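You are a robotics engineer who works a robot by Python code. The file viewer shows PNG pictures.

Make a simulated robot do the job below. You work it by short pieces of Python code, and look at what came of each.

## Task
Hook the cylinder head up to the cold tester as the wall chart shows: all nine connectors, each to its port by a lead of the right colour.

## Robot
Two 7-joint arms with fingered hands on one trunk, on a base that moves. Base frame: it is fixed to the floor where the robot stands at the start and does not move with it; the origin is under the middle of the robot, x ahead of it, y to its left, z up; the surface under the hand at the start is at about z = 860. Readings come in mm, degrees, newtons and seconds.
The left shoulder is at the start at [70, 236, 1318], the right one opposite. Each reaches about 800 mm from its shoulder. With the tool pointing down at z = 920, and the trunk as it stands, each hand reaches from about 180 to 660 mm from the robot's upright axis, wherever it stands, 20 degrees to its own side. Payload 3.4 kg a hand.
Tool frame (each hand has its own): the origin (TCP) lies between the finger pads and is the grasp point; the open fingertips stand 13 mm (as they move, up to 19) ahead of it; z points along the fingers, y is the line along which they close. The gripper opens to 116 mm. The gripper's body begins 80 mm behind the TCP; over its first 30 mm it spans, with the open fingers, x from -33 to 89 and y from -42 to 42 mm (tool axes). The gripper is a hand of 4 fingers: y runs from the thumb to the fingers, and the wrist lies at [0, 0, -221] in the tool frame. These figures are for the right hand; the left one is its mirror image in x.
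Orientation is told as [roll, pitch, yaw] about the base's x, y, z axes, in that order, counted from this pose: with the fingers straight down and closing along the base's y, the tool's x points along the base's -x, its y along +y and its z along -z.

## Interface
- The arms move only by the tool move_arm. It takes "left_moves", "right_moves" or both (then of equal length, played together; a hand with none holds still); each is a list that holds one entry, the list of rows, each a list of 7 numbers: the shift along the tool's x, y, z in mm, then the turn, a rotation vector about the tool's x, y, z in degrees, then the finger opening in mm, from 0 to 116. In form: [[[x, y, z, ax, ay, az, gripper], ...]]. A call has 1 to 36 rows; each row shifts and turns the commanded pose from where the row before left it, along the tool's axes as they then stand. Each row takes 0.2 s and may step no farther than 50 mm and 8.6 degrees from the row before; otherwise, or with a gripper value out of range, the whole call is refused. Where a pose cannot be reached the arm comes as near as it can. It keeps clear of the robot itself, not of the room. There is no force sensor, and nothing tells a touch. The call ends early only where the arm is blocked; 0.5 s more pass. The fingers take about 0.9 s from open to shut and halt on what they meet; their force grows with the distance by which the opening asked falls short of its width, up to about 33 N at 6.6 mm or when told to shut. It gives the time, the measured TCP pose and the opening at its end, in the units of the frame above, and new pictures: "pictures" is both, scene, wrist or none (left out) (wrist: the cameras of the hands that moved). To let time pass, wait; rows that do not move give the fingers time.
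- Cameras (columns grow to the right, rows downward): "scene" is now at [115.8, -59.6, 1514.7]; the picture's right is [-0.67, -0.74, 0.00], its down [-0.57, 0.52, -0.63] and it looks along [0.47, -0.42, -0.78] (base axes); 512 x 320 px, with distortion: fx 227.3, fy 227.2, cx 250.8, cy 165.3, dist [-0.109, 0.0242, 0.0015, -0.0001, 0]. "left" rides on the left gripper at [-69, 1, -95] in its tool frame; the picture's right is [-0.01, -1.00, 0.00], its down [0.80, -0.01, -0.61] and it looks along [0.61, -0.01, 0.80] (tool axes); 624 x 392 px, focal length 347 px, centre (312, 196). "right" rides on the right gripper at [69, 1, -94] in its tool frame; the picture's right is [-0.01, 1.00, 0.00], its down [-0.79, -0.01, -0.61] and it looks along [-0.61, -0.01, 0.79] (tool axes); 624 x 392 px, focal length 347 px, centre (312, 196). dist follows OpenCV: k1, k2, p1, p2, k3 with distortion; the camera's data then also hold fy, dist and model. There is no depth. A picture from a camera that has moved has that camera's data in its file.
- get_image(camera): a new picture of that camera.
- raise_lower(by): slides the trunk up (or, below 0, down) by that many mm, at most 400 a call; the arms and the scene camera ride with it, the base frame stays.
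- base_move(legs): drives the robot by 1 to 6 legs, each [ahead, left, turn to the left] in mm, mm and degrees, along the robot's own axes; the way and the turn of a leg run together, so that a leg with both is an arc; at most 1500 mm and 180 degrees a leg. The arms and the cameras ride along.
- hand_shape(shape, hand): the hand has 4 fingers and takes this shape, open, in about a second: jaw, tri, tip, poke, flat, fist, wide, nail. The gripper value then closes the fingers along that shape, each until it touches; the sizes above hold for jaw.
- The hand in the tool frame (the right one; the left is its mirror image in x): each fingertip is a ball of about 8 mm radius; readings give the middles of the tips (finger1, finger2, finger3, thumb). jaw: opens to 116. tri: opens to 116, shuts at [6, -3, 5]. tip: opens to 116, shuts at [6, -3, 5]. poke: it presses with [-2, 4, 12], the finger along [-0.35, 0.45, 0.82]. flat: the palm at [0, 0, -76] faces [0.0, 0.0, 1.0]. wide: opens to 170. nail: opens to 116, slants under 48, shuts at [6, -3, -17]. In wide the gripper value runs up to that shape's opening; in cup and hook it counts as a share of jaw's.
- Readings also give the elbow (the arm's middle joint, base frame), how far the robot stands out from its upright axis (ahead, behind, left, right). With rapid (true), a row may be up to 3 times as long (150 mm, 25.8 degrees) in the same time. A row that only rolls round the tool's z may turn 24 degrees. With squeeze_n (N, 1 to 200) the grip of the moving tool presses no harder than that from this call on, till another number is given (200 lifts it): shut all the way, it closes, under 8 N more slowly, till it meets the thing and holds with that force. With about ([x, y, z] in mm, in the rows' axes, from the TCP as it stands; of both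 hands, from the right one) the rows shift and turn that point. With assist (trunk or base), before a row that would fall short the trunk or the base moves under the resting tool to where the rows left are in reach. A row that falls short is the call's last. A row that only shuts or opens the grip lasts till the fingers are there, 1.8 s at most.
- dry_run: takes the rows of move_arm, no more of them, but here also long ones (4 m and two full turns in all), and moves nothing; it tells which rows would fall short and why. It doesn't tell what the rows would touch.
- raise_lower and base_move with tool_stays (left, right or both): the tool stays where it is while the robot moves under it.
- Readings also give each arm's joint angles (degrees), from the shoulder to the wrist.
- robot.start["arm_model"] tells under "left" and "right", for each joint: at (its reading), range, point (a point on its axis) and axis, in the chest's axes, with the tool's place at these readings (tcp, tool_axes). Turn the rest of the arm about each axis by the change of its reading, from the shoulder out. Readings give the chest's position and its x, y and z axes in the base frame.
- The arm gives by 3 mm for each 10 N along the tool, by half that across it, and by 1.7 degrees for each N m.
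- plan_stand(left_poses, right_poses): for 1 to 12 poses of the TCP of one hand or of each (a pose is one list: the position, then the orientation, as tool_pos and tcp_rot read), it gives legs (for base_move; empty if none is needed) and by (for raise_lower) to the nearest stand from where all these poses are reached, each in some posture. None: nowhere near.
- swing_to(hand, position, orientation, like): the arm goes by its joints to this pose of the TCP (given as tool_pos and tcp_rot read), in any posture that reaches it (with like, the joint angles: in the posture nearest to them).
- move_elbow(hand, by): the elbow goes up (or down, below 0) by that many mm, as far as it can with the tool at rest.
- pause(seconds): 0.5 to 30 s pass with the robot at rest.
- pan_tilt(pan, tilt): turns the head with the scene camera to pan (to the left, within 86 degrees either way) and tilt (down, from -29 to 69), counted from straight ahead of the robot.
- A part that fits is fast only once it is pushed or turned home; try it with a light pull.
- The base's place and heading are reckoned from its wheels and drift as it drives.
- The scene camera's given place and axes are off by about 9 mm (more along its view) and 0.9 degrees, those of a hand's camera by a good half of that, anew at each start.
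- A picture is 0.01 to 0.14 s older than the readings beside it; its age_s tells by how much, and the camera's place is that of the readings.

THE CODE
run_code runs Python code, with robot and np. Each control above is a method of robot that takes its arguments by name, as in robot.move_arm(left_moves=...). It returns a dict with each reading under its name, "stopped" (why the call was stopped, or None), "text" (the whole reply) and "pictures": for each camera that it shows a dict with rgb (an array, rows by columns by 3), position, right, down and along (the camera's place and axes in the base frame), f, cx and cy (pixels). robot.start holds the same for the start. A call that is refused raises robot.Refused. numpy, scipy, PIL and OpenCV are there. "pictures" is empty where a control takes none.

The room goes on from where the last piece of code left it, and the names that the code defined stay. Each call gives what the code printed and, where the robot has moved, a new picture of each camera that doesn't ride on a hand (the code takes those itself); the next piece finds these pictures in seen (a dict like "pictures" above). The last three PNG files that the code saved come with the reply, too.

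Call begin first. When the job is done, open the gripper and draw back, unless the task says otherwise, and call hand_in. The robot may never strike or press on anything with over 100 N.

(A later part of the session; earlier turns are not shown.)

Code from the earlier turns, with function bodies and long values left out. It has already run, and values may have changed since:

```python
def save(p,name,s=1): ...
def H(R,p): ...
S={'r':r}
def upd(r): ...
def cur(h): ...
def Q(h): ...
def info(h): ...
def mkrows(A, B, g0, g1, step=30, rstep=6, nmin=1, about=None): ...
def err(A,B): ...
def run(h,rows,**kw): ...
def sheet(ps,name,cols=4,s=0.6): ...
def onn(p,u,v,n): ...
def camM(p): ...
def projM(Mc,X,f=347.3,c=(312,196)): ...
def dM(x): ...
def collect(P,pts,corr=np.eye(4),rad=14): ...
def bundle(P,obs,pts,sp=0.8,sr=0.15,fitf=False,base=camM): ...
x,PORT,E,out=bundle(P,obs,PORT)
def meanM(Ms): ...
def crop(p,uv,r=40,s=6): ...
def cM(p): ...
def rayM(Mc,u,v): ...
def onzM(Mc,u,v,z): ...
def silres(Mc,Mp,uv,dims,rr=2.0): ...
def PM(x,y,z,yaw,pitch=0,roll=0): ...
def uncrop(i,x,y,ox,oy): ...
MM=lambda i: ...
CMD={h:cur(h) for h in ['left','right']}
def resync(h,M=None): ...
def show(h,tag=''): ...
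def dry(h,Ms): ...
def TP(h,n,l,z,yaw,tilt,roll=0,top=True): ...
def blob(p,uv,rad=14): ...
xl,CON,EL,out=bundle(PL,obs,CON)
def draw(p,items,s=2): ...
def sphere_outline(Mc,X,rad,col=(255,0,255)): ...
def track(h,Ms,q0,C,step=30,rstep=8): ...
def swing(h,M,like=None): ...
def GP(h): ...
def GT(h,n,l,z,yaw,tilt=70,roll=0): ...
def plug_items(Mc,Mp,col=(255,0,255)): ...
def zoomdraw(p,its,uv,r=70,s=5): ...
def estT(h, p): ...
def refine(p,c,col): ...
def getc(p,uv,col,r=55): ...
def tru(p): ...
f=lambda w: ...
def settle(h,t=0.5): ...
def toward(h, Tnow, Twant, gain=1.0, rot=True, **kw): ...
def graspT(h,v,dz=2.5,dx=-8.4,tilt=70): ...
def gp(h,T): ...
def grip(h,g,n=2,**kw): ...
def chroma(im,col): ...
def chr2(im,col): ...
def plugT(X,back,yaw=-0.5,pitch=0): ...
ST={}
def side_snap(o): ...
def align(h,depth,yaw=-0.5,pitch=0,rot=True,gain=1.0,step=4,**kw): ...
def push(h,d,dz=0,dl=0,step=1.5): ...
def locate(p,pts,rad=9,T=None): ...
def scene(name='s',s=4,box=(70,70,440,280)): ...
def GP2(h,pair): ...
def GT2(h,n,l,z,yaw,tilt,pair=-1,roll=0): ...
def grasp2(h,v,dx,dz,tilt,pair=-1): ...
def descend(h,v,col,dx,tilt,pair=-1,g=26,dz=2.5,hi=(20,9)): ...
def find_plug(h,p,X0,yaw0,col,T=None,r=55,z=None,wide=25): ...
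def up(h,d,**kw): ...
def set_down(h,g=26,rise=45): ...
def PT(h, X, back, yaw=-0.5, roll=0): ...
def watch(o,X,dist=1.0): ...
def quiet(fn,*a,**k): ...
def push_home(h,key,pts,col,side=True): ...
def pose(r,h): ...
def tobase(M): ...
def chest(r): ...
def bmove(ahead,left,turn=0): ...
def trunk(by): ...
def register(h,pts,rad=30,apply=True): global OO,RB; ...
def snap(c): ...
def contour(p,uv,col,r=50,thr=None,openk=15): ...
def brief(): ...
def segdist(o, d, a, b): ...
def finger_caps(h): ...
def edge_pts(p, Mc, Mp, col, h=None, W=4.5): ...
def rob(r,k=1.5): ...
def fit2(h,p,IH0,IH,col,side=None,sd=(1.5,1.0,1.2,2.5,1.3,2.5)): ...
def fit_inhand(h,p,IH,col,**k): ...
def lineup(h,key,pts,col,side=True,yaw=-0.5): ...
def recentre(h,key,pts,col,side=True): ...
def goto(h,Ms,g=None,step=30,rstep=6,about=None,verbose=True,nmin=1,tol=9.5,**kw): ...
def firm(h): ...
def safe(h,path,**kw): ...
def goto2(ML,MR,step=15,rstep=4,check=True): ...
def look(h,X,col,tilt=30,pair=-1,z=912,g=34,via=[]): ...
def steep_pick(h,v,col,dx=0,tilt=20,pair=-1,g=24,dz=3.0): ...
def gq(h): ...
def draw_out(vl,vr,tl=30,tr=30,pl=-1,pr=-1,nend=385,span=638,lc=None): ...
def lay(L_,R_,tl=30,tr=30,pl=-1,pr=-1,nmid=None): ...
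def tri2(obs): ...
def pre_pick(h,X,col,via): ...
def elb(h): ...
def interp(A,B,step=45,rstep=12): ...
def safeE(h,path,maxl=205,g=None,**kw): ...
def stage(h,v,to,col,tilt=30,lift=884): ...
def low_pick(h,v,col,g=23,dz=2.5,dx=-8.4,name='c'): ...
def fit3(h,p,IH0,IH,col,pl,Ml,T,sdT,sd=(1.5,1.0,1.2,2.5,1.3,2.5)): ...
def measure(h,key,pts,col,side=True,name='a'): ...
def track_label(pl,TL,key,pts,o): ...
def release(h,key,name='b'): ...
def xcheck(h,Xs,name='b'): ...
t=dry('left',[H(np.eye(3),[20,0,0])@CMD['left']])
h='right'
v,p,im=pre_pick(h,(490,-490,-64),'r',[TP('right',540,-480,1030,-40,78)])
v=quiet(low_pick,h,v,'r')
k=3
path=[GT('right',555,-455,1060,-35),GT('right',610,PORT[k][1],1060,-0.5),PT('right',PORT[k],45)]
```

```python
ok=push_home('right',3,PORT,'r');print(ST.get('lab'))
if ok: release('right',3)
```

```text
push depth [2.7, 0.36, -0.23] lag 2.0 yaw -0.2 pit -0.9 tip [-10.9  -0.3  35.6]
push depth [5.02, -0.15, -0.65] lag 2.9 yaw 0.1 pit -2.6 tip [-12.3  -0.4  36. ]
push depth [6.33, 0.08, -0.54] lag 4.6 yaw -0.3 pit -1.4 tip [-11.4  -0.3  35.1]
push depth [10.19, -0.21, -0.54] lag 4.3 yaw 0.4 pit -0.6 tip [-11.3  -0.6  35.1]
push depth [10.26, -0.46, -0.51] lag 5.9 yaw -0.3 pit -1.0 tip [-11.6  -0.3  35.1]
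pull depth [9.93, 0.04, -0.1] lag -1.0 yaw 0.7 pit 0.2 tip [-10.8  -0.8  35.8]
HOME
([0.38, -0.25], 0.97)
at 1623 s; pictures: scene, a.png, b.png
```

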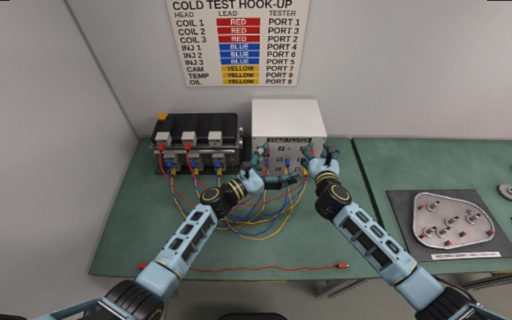

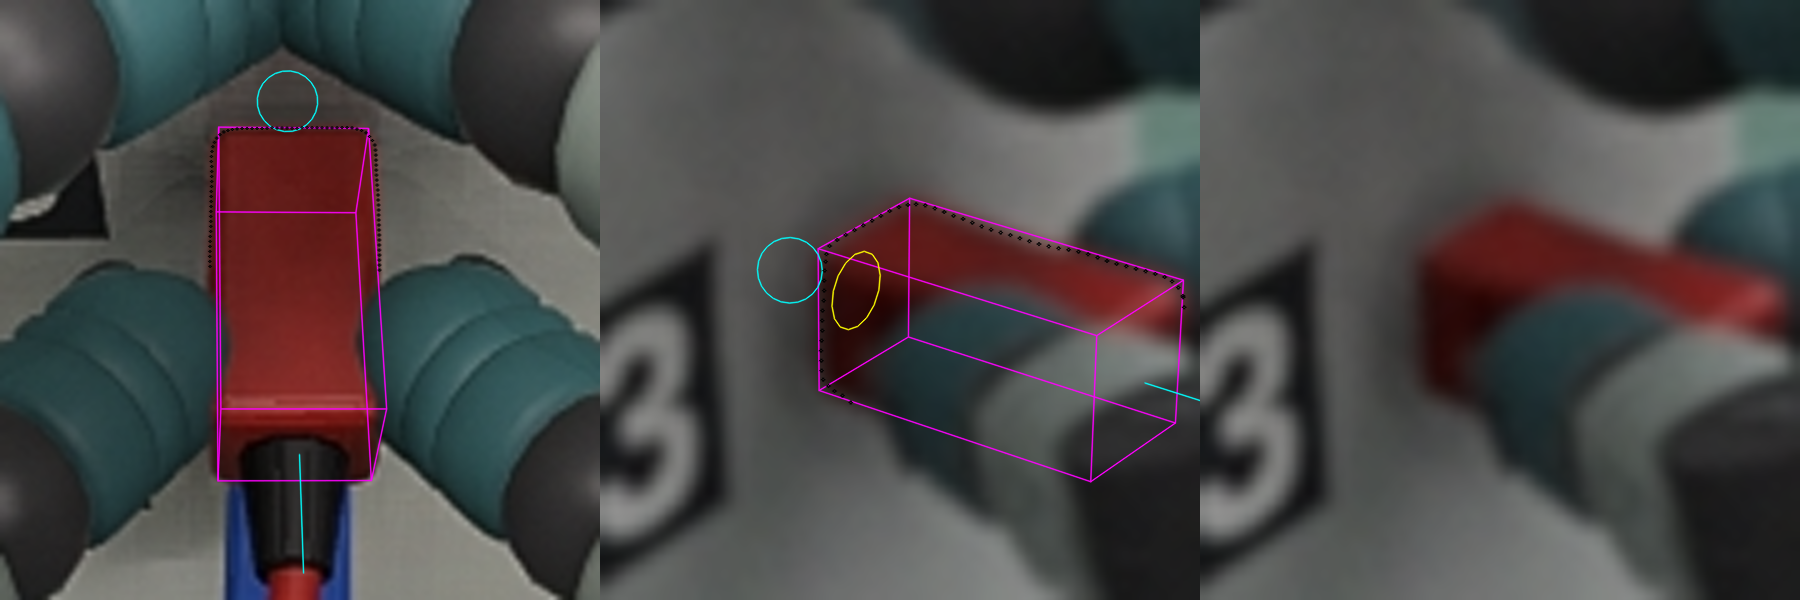

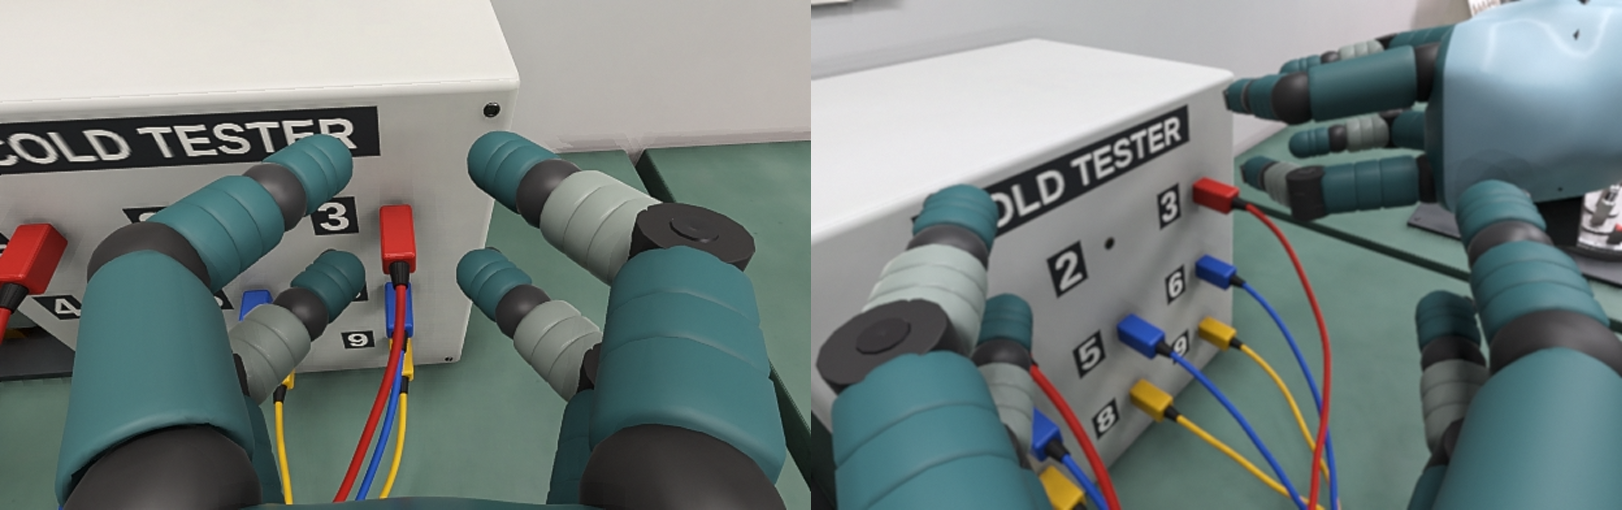

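```python
safe('left',[TP('left',590,-200,1150,-35,92),TP('left',575,-30,1180,20,85)],g=40)
safe('right',[TP('right',630,-450,1130,-10,83),TP('right',575,-480,1170,-20,85)],g=40)
trunk(-95)
h='right'
v,p,im=look(h,(362,-518,-88),'r',tilt=30,z=915,g=32,via=[TP('right',500,-490,1040,-48,76),GT2('right',400,-510,960,-80,42)])
assert abs(v[0]-362)<14
vR,p2=stage(h,v,(460,-495,-74),'r')
safe(h,[GT2(h,460,-495,960,-70,45),TP('right',540,-500,1050,-30,80)])
h='left'
v,p,im=look(h,(360,120,94),'r',tilt=30,z=915,g=32,via=[TP('left',490,50,1040,50,74),GT2('left',400,110,960,84,42)])
assert abs(v[0]-360)<14
vL,p3=stage(h,v,(450,116,76),'r')
sheet([p2,p3],'a',2,1.25)
```

```text
left at [ 576.2  -29.4 1179.6] err [ 1.2  0.6 -0.4] [ 0.1  0.1 -0. ] q [-8, 14, -29, 118, 114, 56, -20] elb [ 119.   58. 1154.] w 39.9
 right at [ 573.6 -478.7 1171.8] err [-1.4  1.3  1.8] [-0.  -0.1  0.1] q [-8, 27, -29, 120, 121, 58, -13] elb [ 117. -581. 1172.] w 41.2
chest [  57.6 -232.  1327.1]
 right at [ 362.5 -530.8  927.1] err [-0.   1.7 -0.9] [0.3 0.3 0. ] q [-20, -8, -6, 126, 139, 102, -10] elb [  59. -426. 1063.] w 32.4
plug [361.93, -519.82, 867.0, -87.82] swell -0.03 med res 0.04 n 142 outl 0
['left over [ 0.2 -0.4  0.2]'] [[18.7, 3.4, 3.5], [-19.0, 12.0, 5.1], [-18.5, -11.2, 4.8], [18.4, -5.3, 2.5]]
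plug [460.61, -495.46, 867.0, -71.58] swell -0.03 med res 0.04 n 140 outl 0
 right at [ 539.5 -501.4 1047.9] err [-0.5 -1.4 -2.1] [0.1 0.4 0.4] q [-12, 23, -28, 121, 119, 67, -14] elb [ 100. -559. 1069.] w 27.1
 left at [357.9 135.7 926. ] err [-1.1  1.2 -2. ] [ 0.  -0.3  0.4] q [-18, -10, 8, 125, 143, 99, -15] elb [  73.  -40. 1064.] w 32.0
plug [361.95, 121.07, 867.0, 93.93] swell -0.01 med res 0.09 n 143 outl 13
['left over [ 0.9  0.6 -1.2]', 'left over [-0.1  0.2 -0.6]'] [[-18.6, 2.5, -0.9], [19.3, 12.7, 3.5], [19.2, -9.5, 3.1], [-19.7, -7.4, 0.1]]
plug [447.01, 117.44, 867.0, 73.25] swell -0.0 med res 0.06 n 145 outl 13
at 1687 s; pictures: scene, a.png
```

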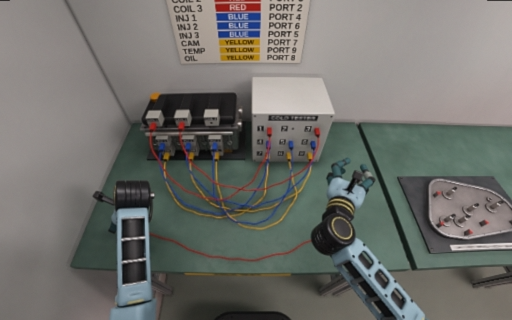

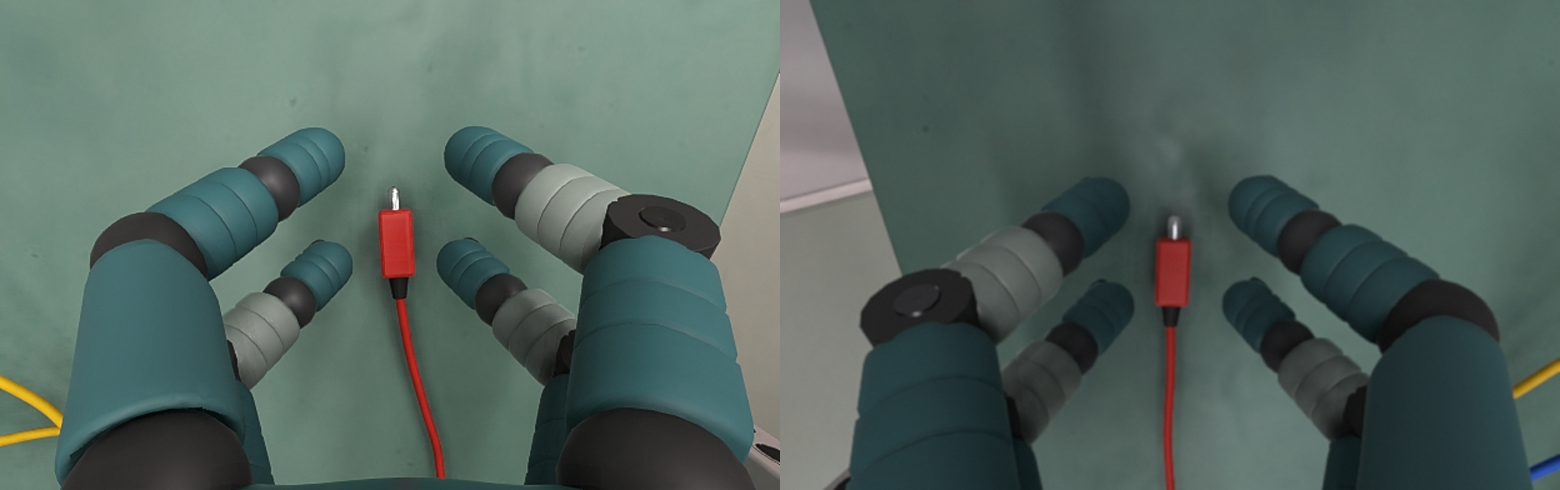

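```python
v,p,im=pre_pick(h,(vL[0],vL[1],vL[3]),'r',[])
v=quiet(low_pick,h,v,'r');brief();print(S['log'][-220:])
safe('left',[GT('left',452,85,935,68)],step=15)
trunk(102)
k='C3'
safeE('left',[GT('left',540,-20,1085,35),GT('left',610,CON[k][1],1085,2),PT('left',CON[k],45,-0.3)],maxl=210)
print(dry('left',[PT('left',CON[k],-18,-0.3)]))
safe('right',[TP('right',590,-450,1170,0,88),TP('right',590,-350,1160,35,95),watch('right',CON[k])],g=116)
quiet(lineup,'left',k,CON,'r',yaw=-0.3);brief();print(elb('left'))
xcheck('left',[CON[k]+[0,20,22],CON[k]+[0,-20,22]])
```

```text
left at [442.6 109.4 932. ] err [-2.6 -1.7  0.4] [-0.  -0.1  0.1] q [-13, -2, -15, 99, 105, 87, 3] elb [  93.  -13. 1058.] w 31.5
plug [447.65, 118.0, 867.0, 73.22] swell 0.06 med res 0.07 n 146 outl 18
left over [-0.5 -0.7  1.1]
left over [-0.7  0.7  0.3]
 left at [445.  111.3 888.6] err [-2.  -1.5 -0.3] [ 0.2 -0.1  0.2] q [-10, -2, -15, 88, 105, 85, 11] elb [ 106.   -8. 1057.] w 22.3
IH0 [18.   0.9 14. ] pinch in plug [-8.8 -1.   2.2]
 [-19.3, -16.9, 5.6]]
grip 7 12.7 [[-18.0, 3.1, 0.0], [18.4, 10.7, 3.4], [19.1, -11.9, 3.3], [-19.3, -7.6, 0.9]]
inhand d [-0.0, 0.16, 0.59, -0.05, -0.1, -0.03, -0.15, -0.12] main 42 0.05 side 0 9.0 tip [ 9.2  1.  36.4]

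 left at [450.5  85.  955.2] err [-2.1 -1.7  0.6] [ 0.1 -0.  -0. ] q [-14, -1, -19, 104, 104, 87, -2] elb [  88.  -10. 1058.] w 12.7
chest [  57.  -232.2 1429.4]
elbow l, j5, j6 [(-5, 105, 82), (-5, 106, 78), (2, 109, 73), (9, 114, 69), (24, 120, 62), (37, 129, 54), (55, 140, 46), (53, 140, 39)]
 left at [ 641.2 -105.7 1075.7] err [-0.5  2.2 -1.3] [-0.3 -0.1  0.2] q [4, 13, -32, 97, 140, 40, -32] elb [ 174.   54. 1164.] w 12.7
every row is in reach
 right at [ 605.6 -234.5 1116.7] err [ 0.6 -0.3  1.8] [ 0.2 -0.3 -0.2] q [41, 35, -81, 80, 42, 28, 100] elb [ 292. -602. 1252.] w 116.2
>> tip-hole [-47.0, 2.64, -1.41] yaw -0.7 pitch up 0.7 cmd err [-0.8  2.8 -1.7] n (43, 70) 1 w [-1.2  0.1  0.5  0.3 -1.  -0.5] [-0.6  0.  -0.1] None
>> tip-hole [-11.89, 0.13, 1.21] yaw -0.3 pitch up 0.3 cmd err [-1.1  3.   0.2] n (43, 63) 0 w [-0.9 -0.1 -0.4  0.8 -1.1 -0. ] [-0.7  0.1  0.2] None
>> tip-hole [-3.79, -1.0, 0.11] yaw -0.5 pitch up 0.1 cmd err [-1.3  1.9 -0.4] n (42, 61) 0 w [-1.4  0.1  0.2  1.1 -1.3 -0.4] [-1.   0.2  0.2] ([-0.12, 0.0], 0.99)
>> tip-hole [-1.18, 0.54, -0.29] yaw 0.2 pitch up -0.4 cmd err [-1.   2.4 -0.4] n (43, 60) 0 w [-0.8 -0.1  0.1  1.2 -0.9  0.4] [-0.6  0.1 -0. ] ([0.0, 0.0], 0.99)
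>> tip-hole [-1.81, 0.22, -0.03] yaw -0.1 pitch up -0.2 cmd err [-1.3  2.6 -0.7] n (42, 61) 0 w [-0.4  0.   0.3  1.3 -1.1  0.1] [-0.3  0.1  0.2] ([0.0, 0.12], 0.99)
 left at [ 685.6 -108.1 1076.8] err [-1.3  2.3 -1.1] [-0.2  0.1 -0.3] q [13, 11, -32, 87, 146, 39, -34] elb [ 215.   43. 1172.] w 12.7
[ 212.7   42.4 1171.9]
at 1728 s; pictures: scene, c.png, a.png, b.png
```

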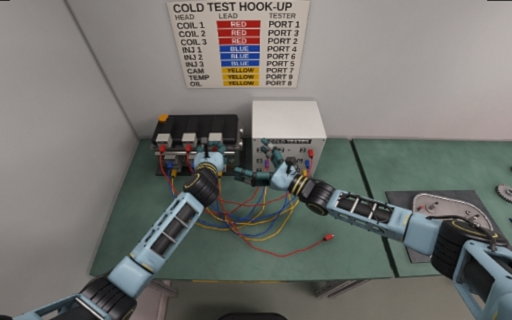

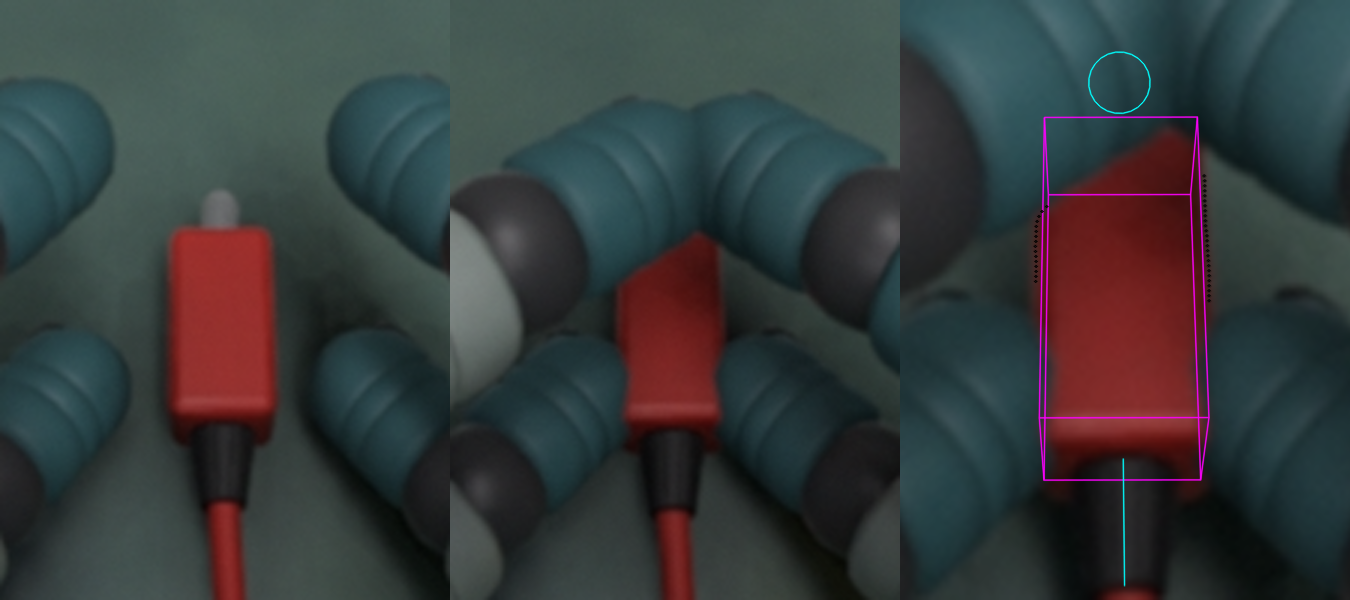

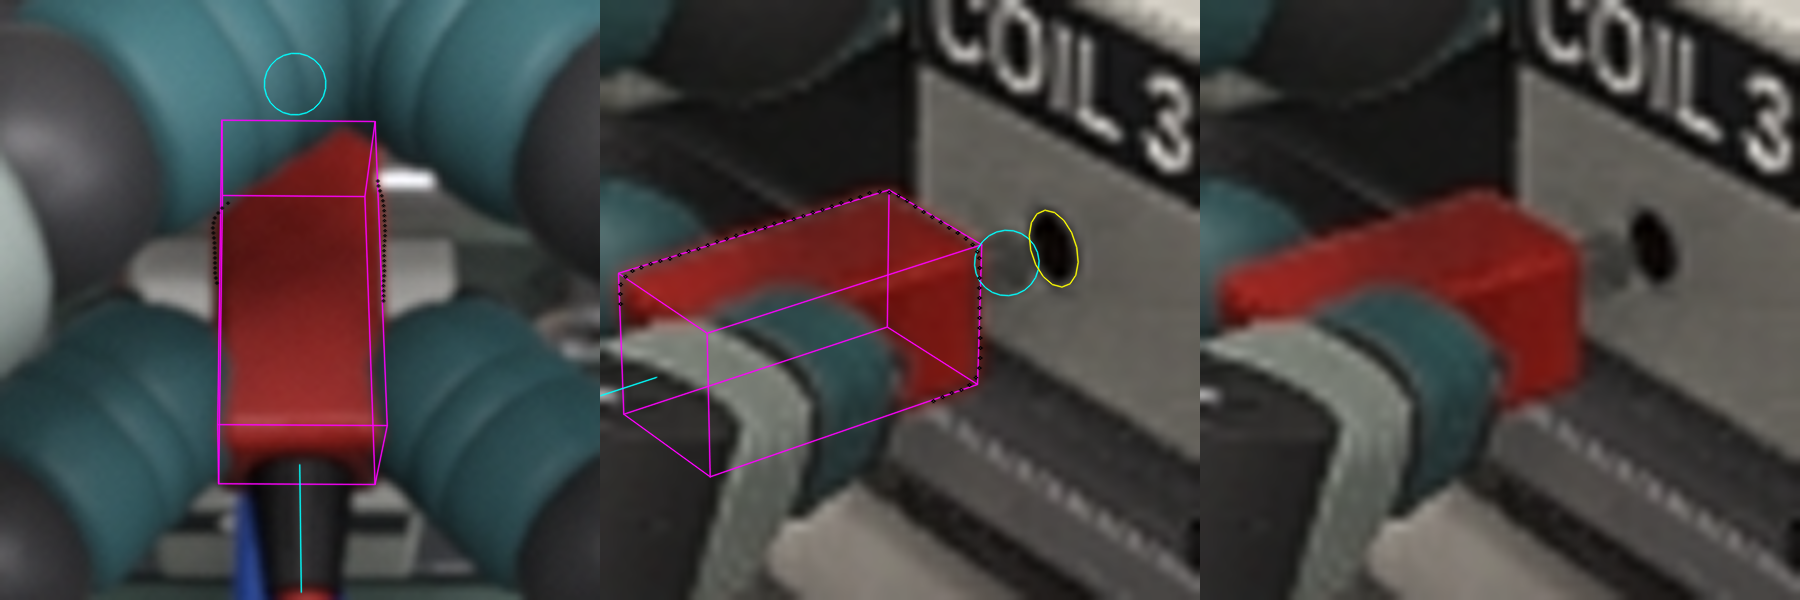

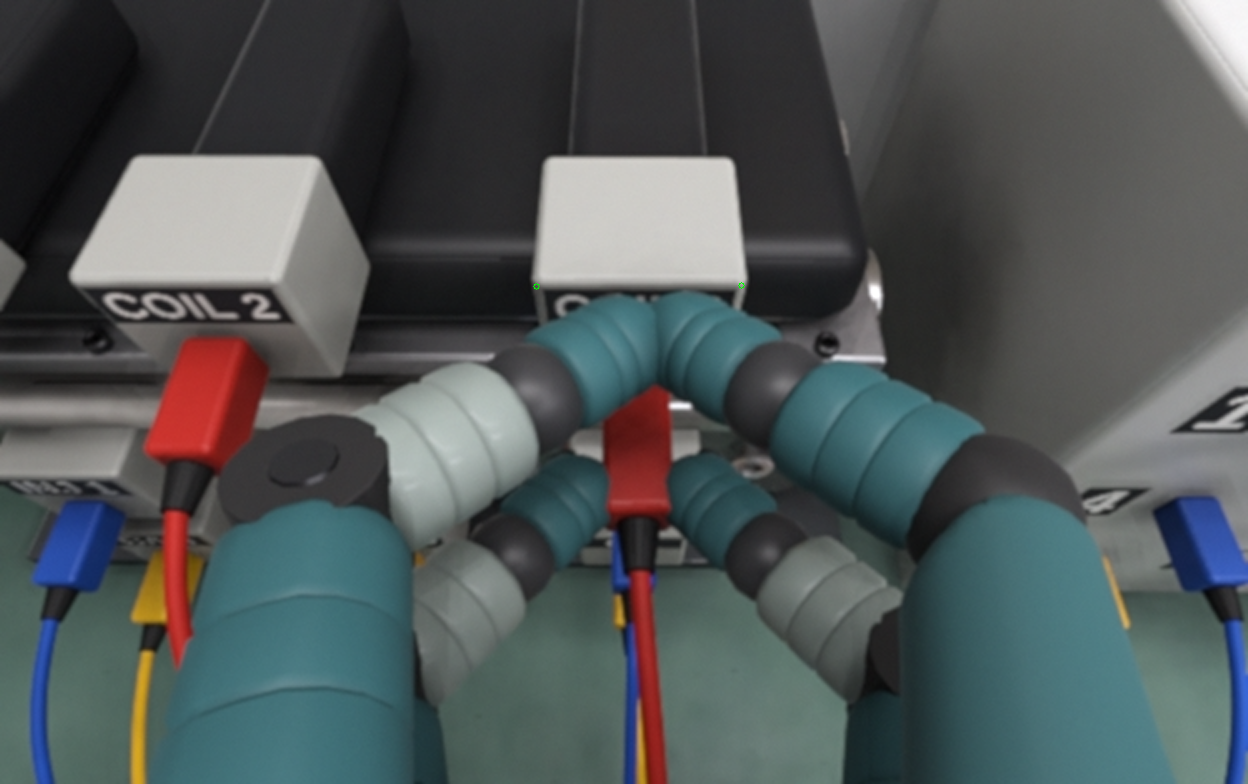

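```python
t=dry('left',[H(np.eye(3),[20,0,0])@CMD['left']]);print(t)
if 'every' in t:
    ok=push_home('left',k,CON,'r');show('left');print(ST.get('lab'))
    if ok: release('left',k);show('left')
```

```text
every row is in reach
push depth [2.85, -0.46, 0.48] lag 1.1 yaw 0.1 pit -1.3 tip [ 9.8  0.9 35.1]
push depth [4.58, -0.67, 0.53] lag 2.5 yaw -0.3 pit -0.8 tip [ 9.9  0.7 34.9]
push depth [5.33, -1.22, 0.84] lag 5.0 yaw -0.0 pit -0.6 tip [ 9.7  0.8 34.5]
push depth [9.66, -0.89, 0.54] lag 4.6 yaw -0.3 pit -1.0 tip [ 9.4  0.7 34.9]
push depth [9.66, -0.87, 0.54] lag 6.2 yaw -0.4 pit -1.1 tip [ 9.5  0.7 34.7]
pull depth [9.52, -0.96, 0.62] lag -1.6 yaw -0.5 pit -0.7 tip [ 9.5  0.6 35.3]
HOME
 left at [ 698.6 -109.7 1078.5] err [-0.4  0.9  0.6] [-0.2 -0.  -0.4] q [15, 10, -32, 84, 146, 38, -34] elb [ 228.   36. 1176.] w 12.9
([-0.25, 0.0], 0.97)
 left at [ 662.2 -108.7 1108.8] err [-0.1  1.8  0.8] [ 0.1 -0.2  0.3] q [7, 9, -31, 95, 134, 43, -29] elb [ 192.   33. 1160.] w 27.3
at 1745 s; pictures: scene, a.png, b.png
```

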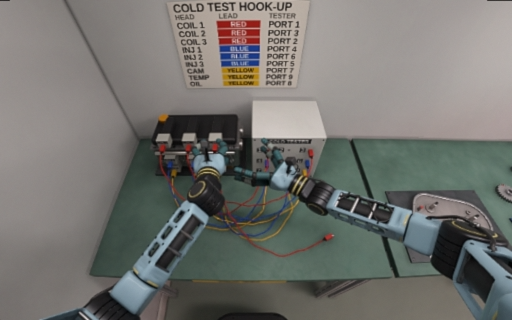

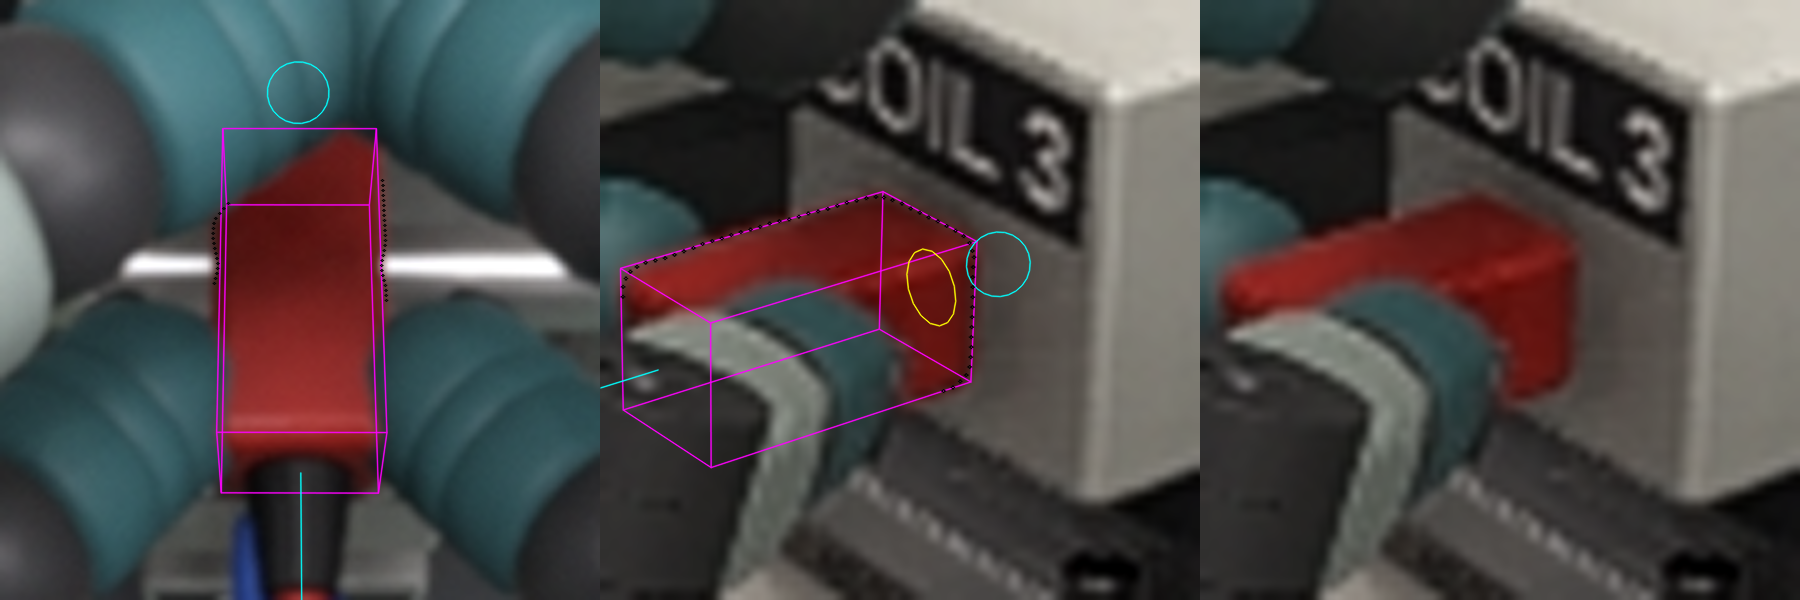

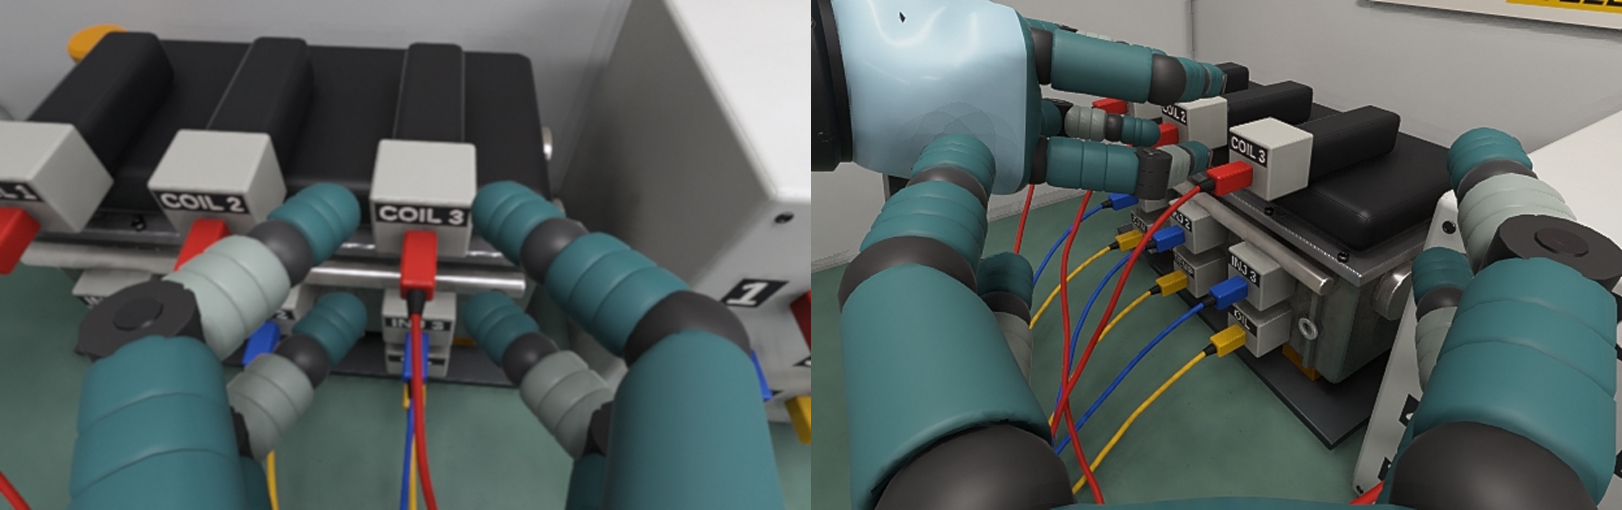

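```python
safe('right',[TP('right',590,-350,1170,35,95),TP('right',575,-480,1170,-15,85)],g=50)
safeE('left',[TP('left',630,-95,1140,10,83),TP('left',575,-30,1180,20,85)],maxl=215)
trunk(-102)
h='right'
v,p,im=pre_pick(h,(460,-495,-70),'r',[TP('right',520,-485,1030,-42,78)])
assert abs(v[0]-460)<15
v=quiet(low_pick,h,v,'r');brief();print(S['log'][-220:])
safe('right',[GT('right',462,-478,935,-66)],step=15)
trunk(95)
k=2
path=[GT('right',540,-420,1070,-35),GT('right',605,PORT[k][1],1070,-0.5),PT('right',PORT[k],45)]
print(dry('right',path+[PT('right',PORT[k],-18)]))
safe('right',path,step=20,rstep=5)
safe('left',[TP('left',590,-120,1150,-30,92),watch('left',PORT[k])],g=116)
quiet(lineup,'right',k,PORT,'r');brief()
xcheck('right',[PORT[2],PORT[5]+[-27,7,7],PORT[5]+[-27,-7,7],PORT[1]+[0,7,7],PORT[1]+[0,-7,7],PORT[3]+[0,7,7],PORT[3]+[0,-7,7]])
```

```text
right at [ 575.5 -479.2 1171. ] err [0.5 0.8 1. ] [ 0.4 -0.2  0.3] q [-12, 27, -24, 120, 121, 49, -13] elb [ 105. -580. 1178.] w 49.3
elbow l, j5, j6 [(29, 124, 43), (29, 114, 44), (33, 113, 47), (40, 113, 50), (46, 111, 53)]
 left at [ 575.6  -28.6 1178.8] err [ 0.6  1.4 -1.2] [-0.1 -0.2  0.2] q [-10, 11, -27, 117, 112, 53, -20] elb [ 109.   46. 1159.] w 27.3
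chest [  56.8 -231.8 1327.6]
 right at [ 455.7 -490.   929.6] err [-2.1 -1.2 -2. ] [-0.4  0.2 -0.5] q [-8, -8, -23, 90, 99, 91, 5] elb [ 112. -415. 1057.] w 32.5
plug [460.02, -496.07, 867.0, -66.5] swell -0.01 med res 0.04 n 129 outl 0
left over [ 0.2  0.  -0.2]
 right at [ 457.8 -489.2  889.3] err [-0.1 -0.4 -0.3] [-0.3 -0.  -0.5] q [-8, -6, -24, 83, 101, 87, 12] elb [ 115. -428. 1057.] w 22.9
IH0 [-18.6  -0.   13.8] pinch in plug [-8.4 -0.   2.7]
.0, -16.7, 5.1]]
grip 7 11.0 [[19.5, 3.9, 0.0], [-19.0, 11.6, 4.0], [-18.9, -12.5, 3.8], [19.2, -6.1, 0.2]]
inhand d [-1.09, -0.27, -0.13, 0.42, 0.04, -0.11, -0.03, -0.55] main 86 0.02 side 0 9.0 tip [-10.9   0.2  35.4]

 right at [ 461.1 -480.3  952.9] err [-1.7 -0.6 -1.7] [-0.1  0.1 -0.7] q [-10, -8, -25, 96, 98, 90, 0] elb [ 103. -415. 1059.] w 11.3
chest [  58.5 -229.2 1420. ]
every row is in reach
 right at [ 641.7 -361.3 1053.6] err [-0.   0.6 -0.4] [ 0.2 -0.1  0.1] q [4, 13, -32, 94, 138, 37, -30] elb [ 170. -511. 1157.] w 11.3
 left at [ 604.9 -235.2 1093. ] err [-0.1  0.7  2.4] [-0.2 -0.  -0.4] q [8, 7, -19, 77, 113, -40, -16] elb [ 193.   28. 1155.] w 115.7
>> tip-hole [-45.0, 1.58, 1.46] yaw -0.2 pitch up -0.2 cmd err [-0.   1.   0.9] n (88, 71) 1 w [-1.1 -0.3  0.6  0.7  0.3  0.2] [-0.2  0.   0.3] None
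>> tip-hole [-11.06, 0.32, 1.34] yaw -0.2 pitch up -0.2 cmd err [0.8 1.1 2.5] n (89, 64) 0 w [-0.9 -0.3  0.4  1.2  0.4  0.1] [-0.  -0.1  1.3] None
>> tip-hole [-2.99, -0.9, -0.96] yaw -0.7 pitch up -0.4 cmd err [0.7 0.3 2.1] n (87, 60) 0 w [-0.7 -0.3  0.1  1.7  0.5  0.1] [0.9 0.1 1.1] None
>> tip-hole [-1.87, 0.56, -0.16] yaw -0.6 pitch up -0.0 cmd err [0.9 0.9 1.4] n (87, 61) 0 w [-0.9 -0.3  0.4  2.   0.5  0.2] [ 0.4 -0.1  1.4] ([0.0, 0.0], 1.0)
>> tip-hole [-2.0, -1.28, -0.36] yaw -0.8 pitch up -0.2 cmd err [ 0.7 -0.4  1.2] n (87, 60) 0 w [-0.7 -0.3  0.1  1.6  0.8  0.1] [-0.   0.   0.5] ([0.0, 0.0], 1.0)
>> tip-hole [-2.41, 0.75, 0.61] yaw -0.7 pitch up 0.0 cmd err [0.4 0.5 1.4] n (87, 61) 0 w [-0.9 -0.3  0.3  1.8  0.5  0.2] [-0.8 -0.1  0.4] ([0.0, 0.0], 1.0)
>> tip-hole [-2.53, 0.79, 0.62] yaw -0.7 pitch up 0.0 cmd err [-0.   1.2  1.7] n (87, 61) 0 w [-0.9 -0.3  0.4  2.   0.5  0.1] [-0.9 -0.1  0.4] ([0.0, 0.0], 1.0)
 right at [ 684.4 -362.1 1052.6] err [0.5 0.7 0.2] [ 0.2 -0.1  0.2] q [12, 10, -31, 84, 139, 35, -29] elb [ 208. -498. 1159.] w 11.3
at 1792 s; pictures: scene, c.png, a.png, b.png
```

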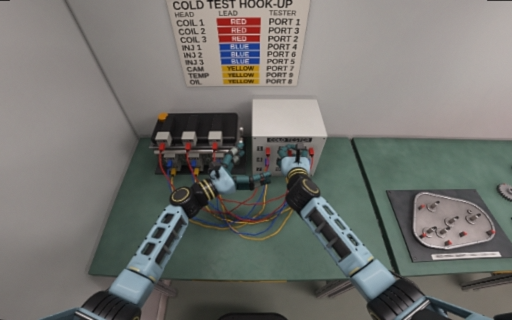

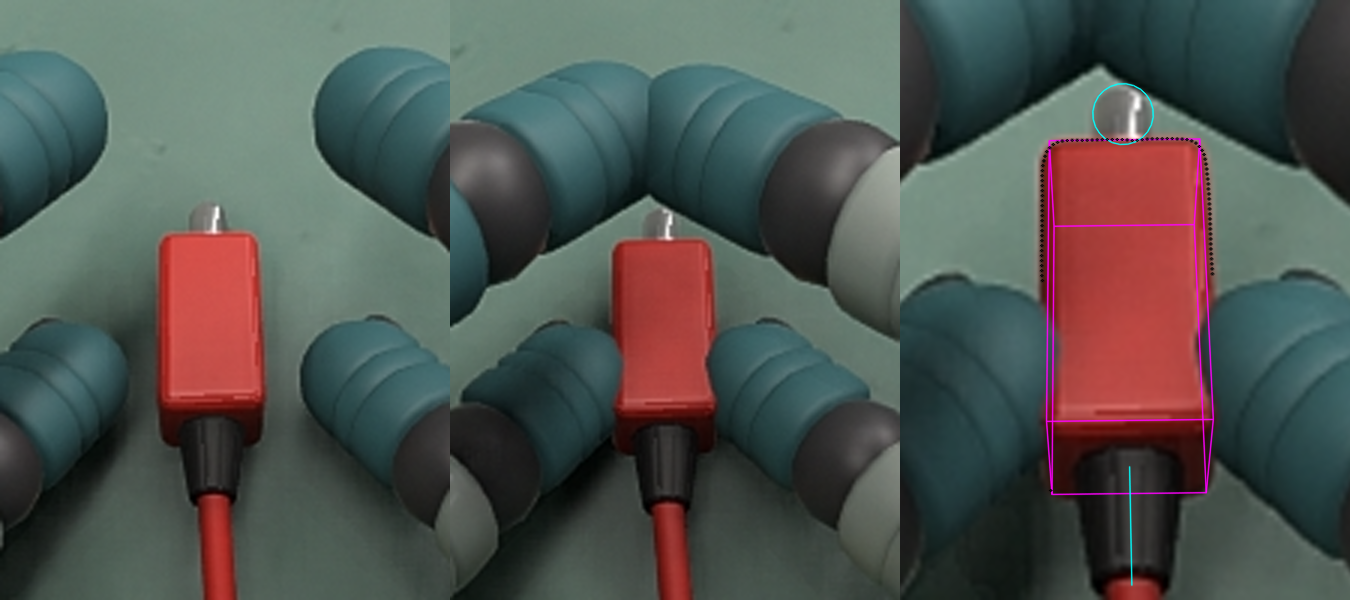

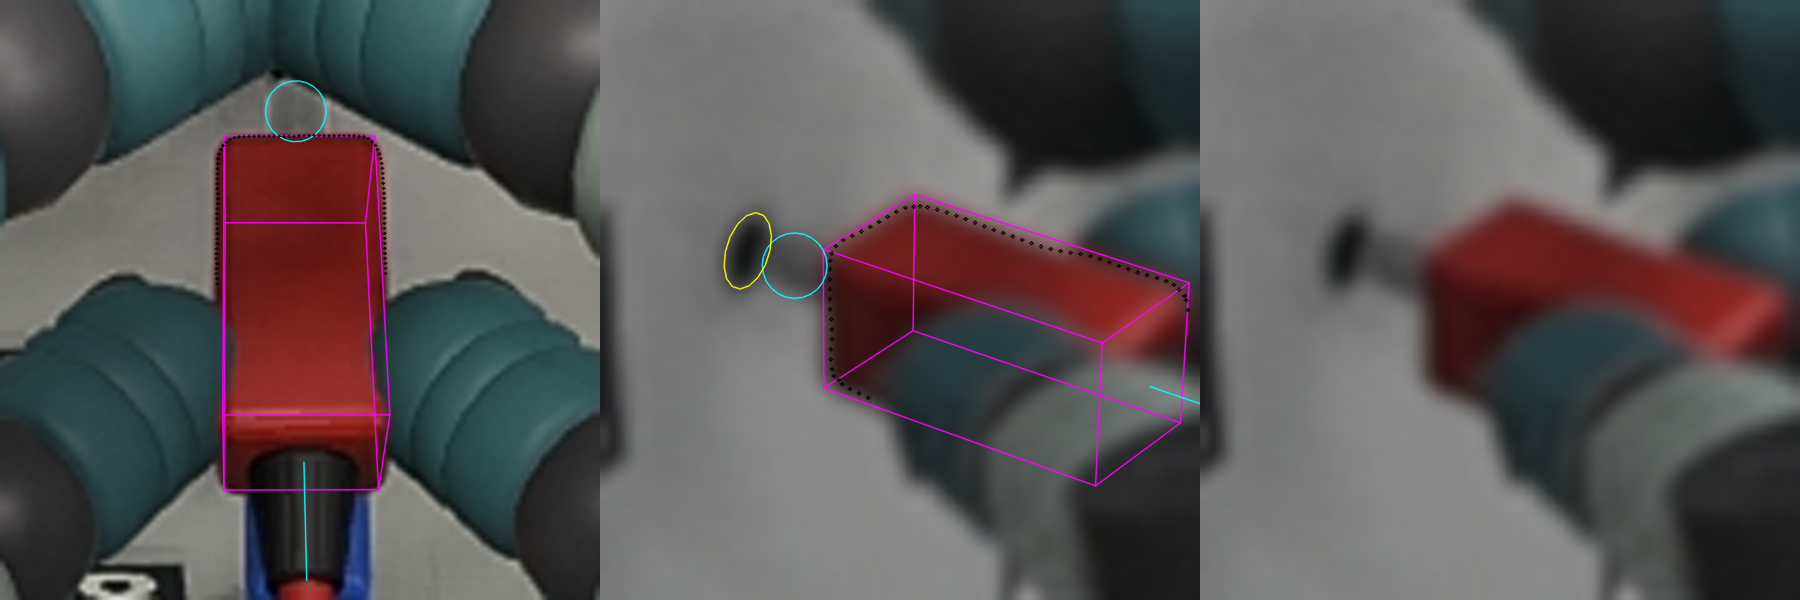

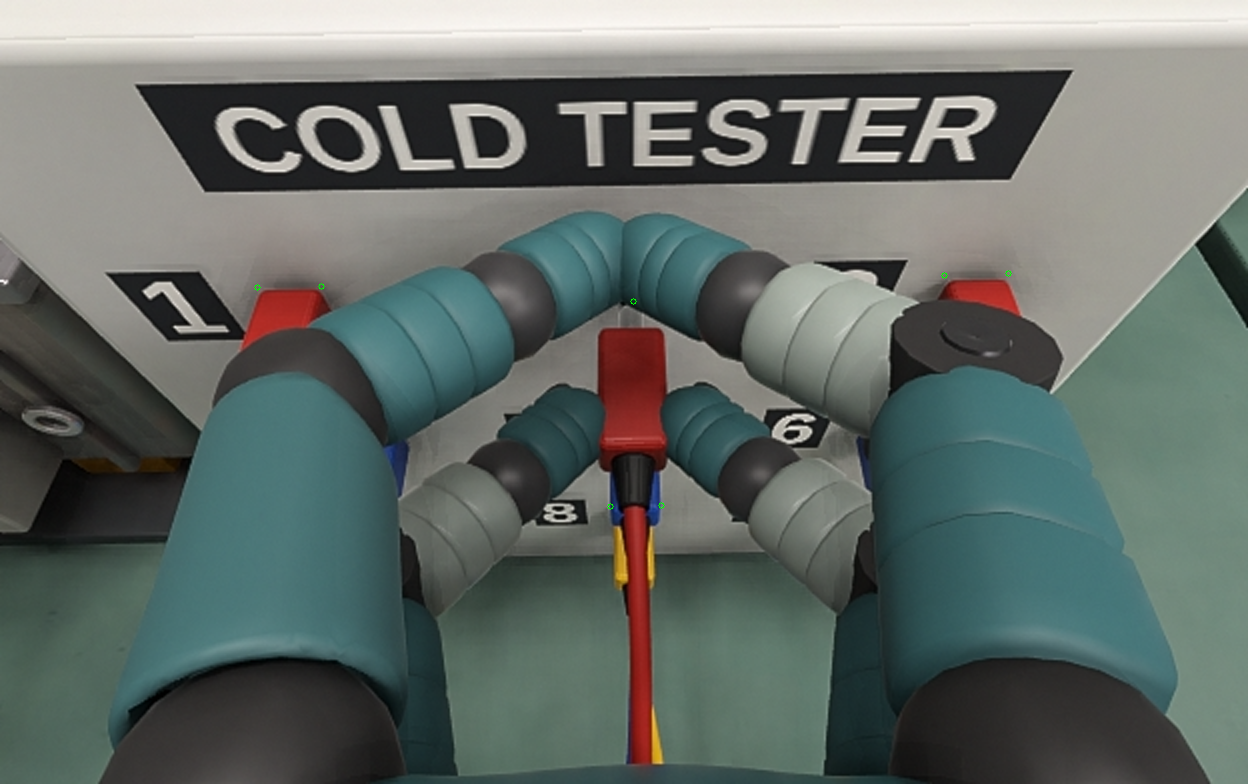

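```python
goto('right',H(np.eye(3),[0,-0.6,-0.3])@CMD['right'],verbose=False)
d=measure('right',2,PORT,'r');ST['lag0']=err(CMD['right'],ST['T'])[0][0]
if np.hypot(d[1],d[2])<1.3:
    ok=push_home('right',2,PORT,'r');print(ST.get('lab'))
    if ok: release('right',2)
```

```text
>> tip-hole [-2.54, 0.09, 0.95] yaw -0.8 pitch up 0.1 cmd err [-0.2  1.2  2.6] n (87, 61) 0 w [-0.7 -0.3  0.1  1.7  0.5  0.1] [0.5 0.  1. ] ([0.12, 0.0], 1.0)
push depth [3.97, -0.9, -1.18] lag 0.8 yaw -0.4 pit -0.4 tip [-11.4  -0.1  35.7]
push depth [4.92, 0.28, -0.51] lag 2.5 yaw -0.2 pit -0.7 tip [-11.   -0.   34.8]
push depth [6.32, -0.04, -0.49] lag 4.5 yaw 0.2 pit -1.2 tip [-11.6  -0.1  34.9]
push depth [10.07, -0.04, 0.04] lag 4.0 yaw -0.2 pit -1.2 tip [-11.7  -0.   34.7]
push depth [10.25, -0.09, -0.13] lag 5.6 yaw -0.3 pit -1.3 tip [-11.8  -0.   34.7]
pull depth [10.24, -0.47, -0.17] lag -1.3 yaw 0.2 pit 0.5 tip [-10.5  -0.3  35.3]
HOME
([0.5, 0.0], 0.97)
at 1807 s; pictures: scene, a.png, b.png
```

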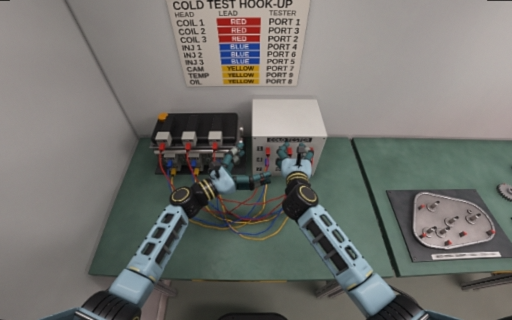

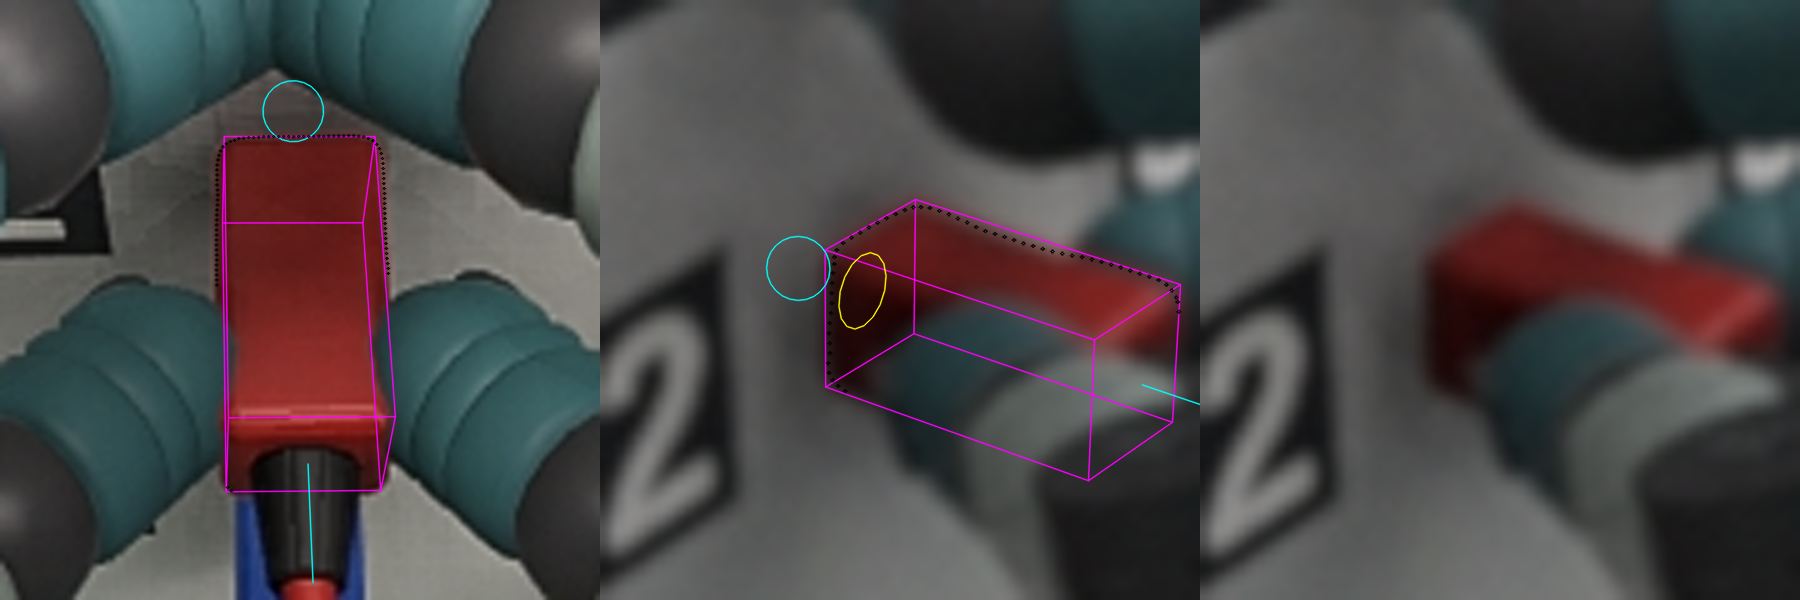

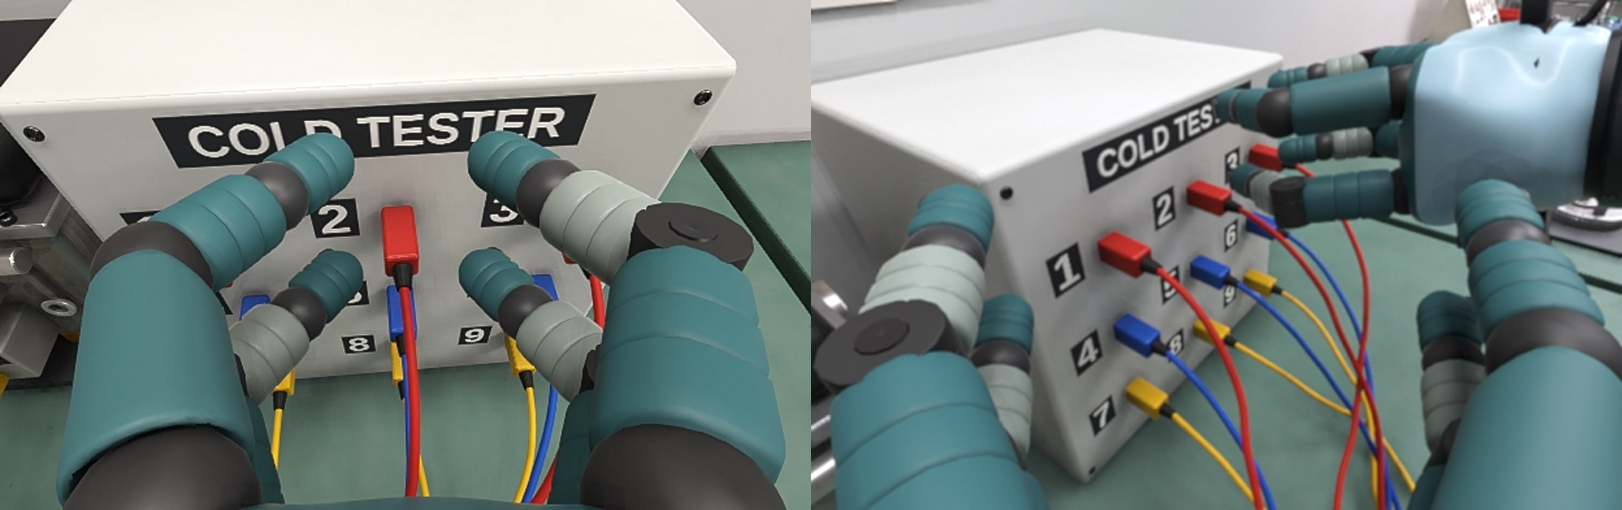

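```python
safe('left',[TP('left',585,-150,1150,-35,92),TP('left',560,-10,1180,15,88)],g=116)
safe('right',[TP('right',630,-370,1130,-5,83),TP('right',590,-370,1150,10,88)],g=40)
safe('right',[TP('right',600,-200,1125,50,84)],g=116)
pa=settle('right')
safe('right',[TP('right',580,-400,1150,25,88),TP('right',590,-520,1120,30,88),TP('right',610,-510,1075,40,86)])
pb=settle('right')
save(pa,'a',2.5);save(pb,'b',2.5)
s=scene('c',5,(130,0,380,270))
```

```text
left at [ 561.4  -10.6 1180.9] err [ 1.4 -0.6  0.9] [-0.2  0.1 -0.2] q [-14, 23, -27, 123, 114, 51, -14] elb [  97.   99. 1167.] w 115.7
 right at [ 589.9 -370.2 1149.8] err [-0.1 -0.2 -0.2] [0.1 0.1 0.2] q [-9, 24, -27, 113, 120, 23, -13] elb [ 115. -567. 1169.] w 40.2
 right at [ 598.3 -199.5 1125.5] err [-1.7  0.5  0.5] [-0.2 -0.2  0.1] q [25, 30, -57, 93, 140, -1, -14] elb [ 246. -583. 1206.] w 115.9
 right at [ 611.6 -510.6 1075.3] err [ 1.6 -0.6  0.3] [ 0.1 -0.1  0.3] q [1, 34, -7, 74, 136, -44, -19] elb [ 160. -620. 1195.] w 115.9
at 1820 s; pictures: scene, a.png, b.png, c.png
```

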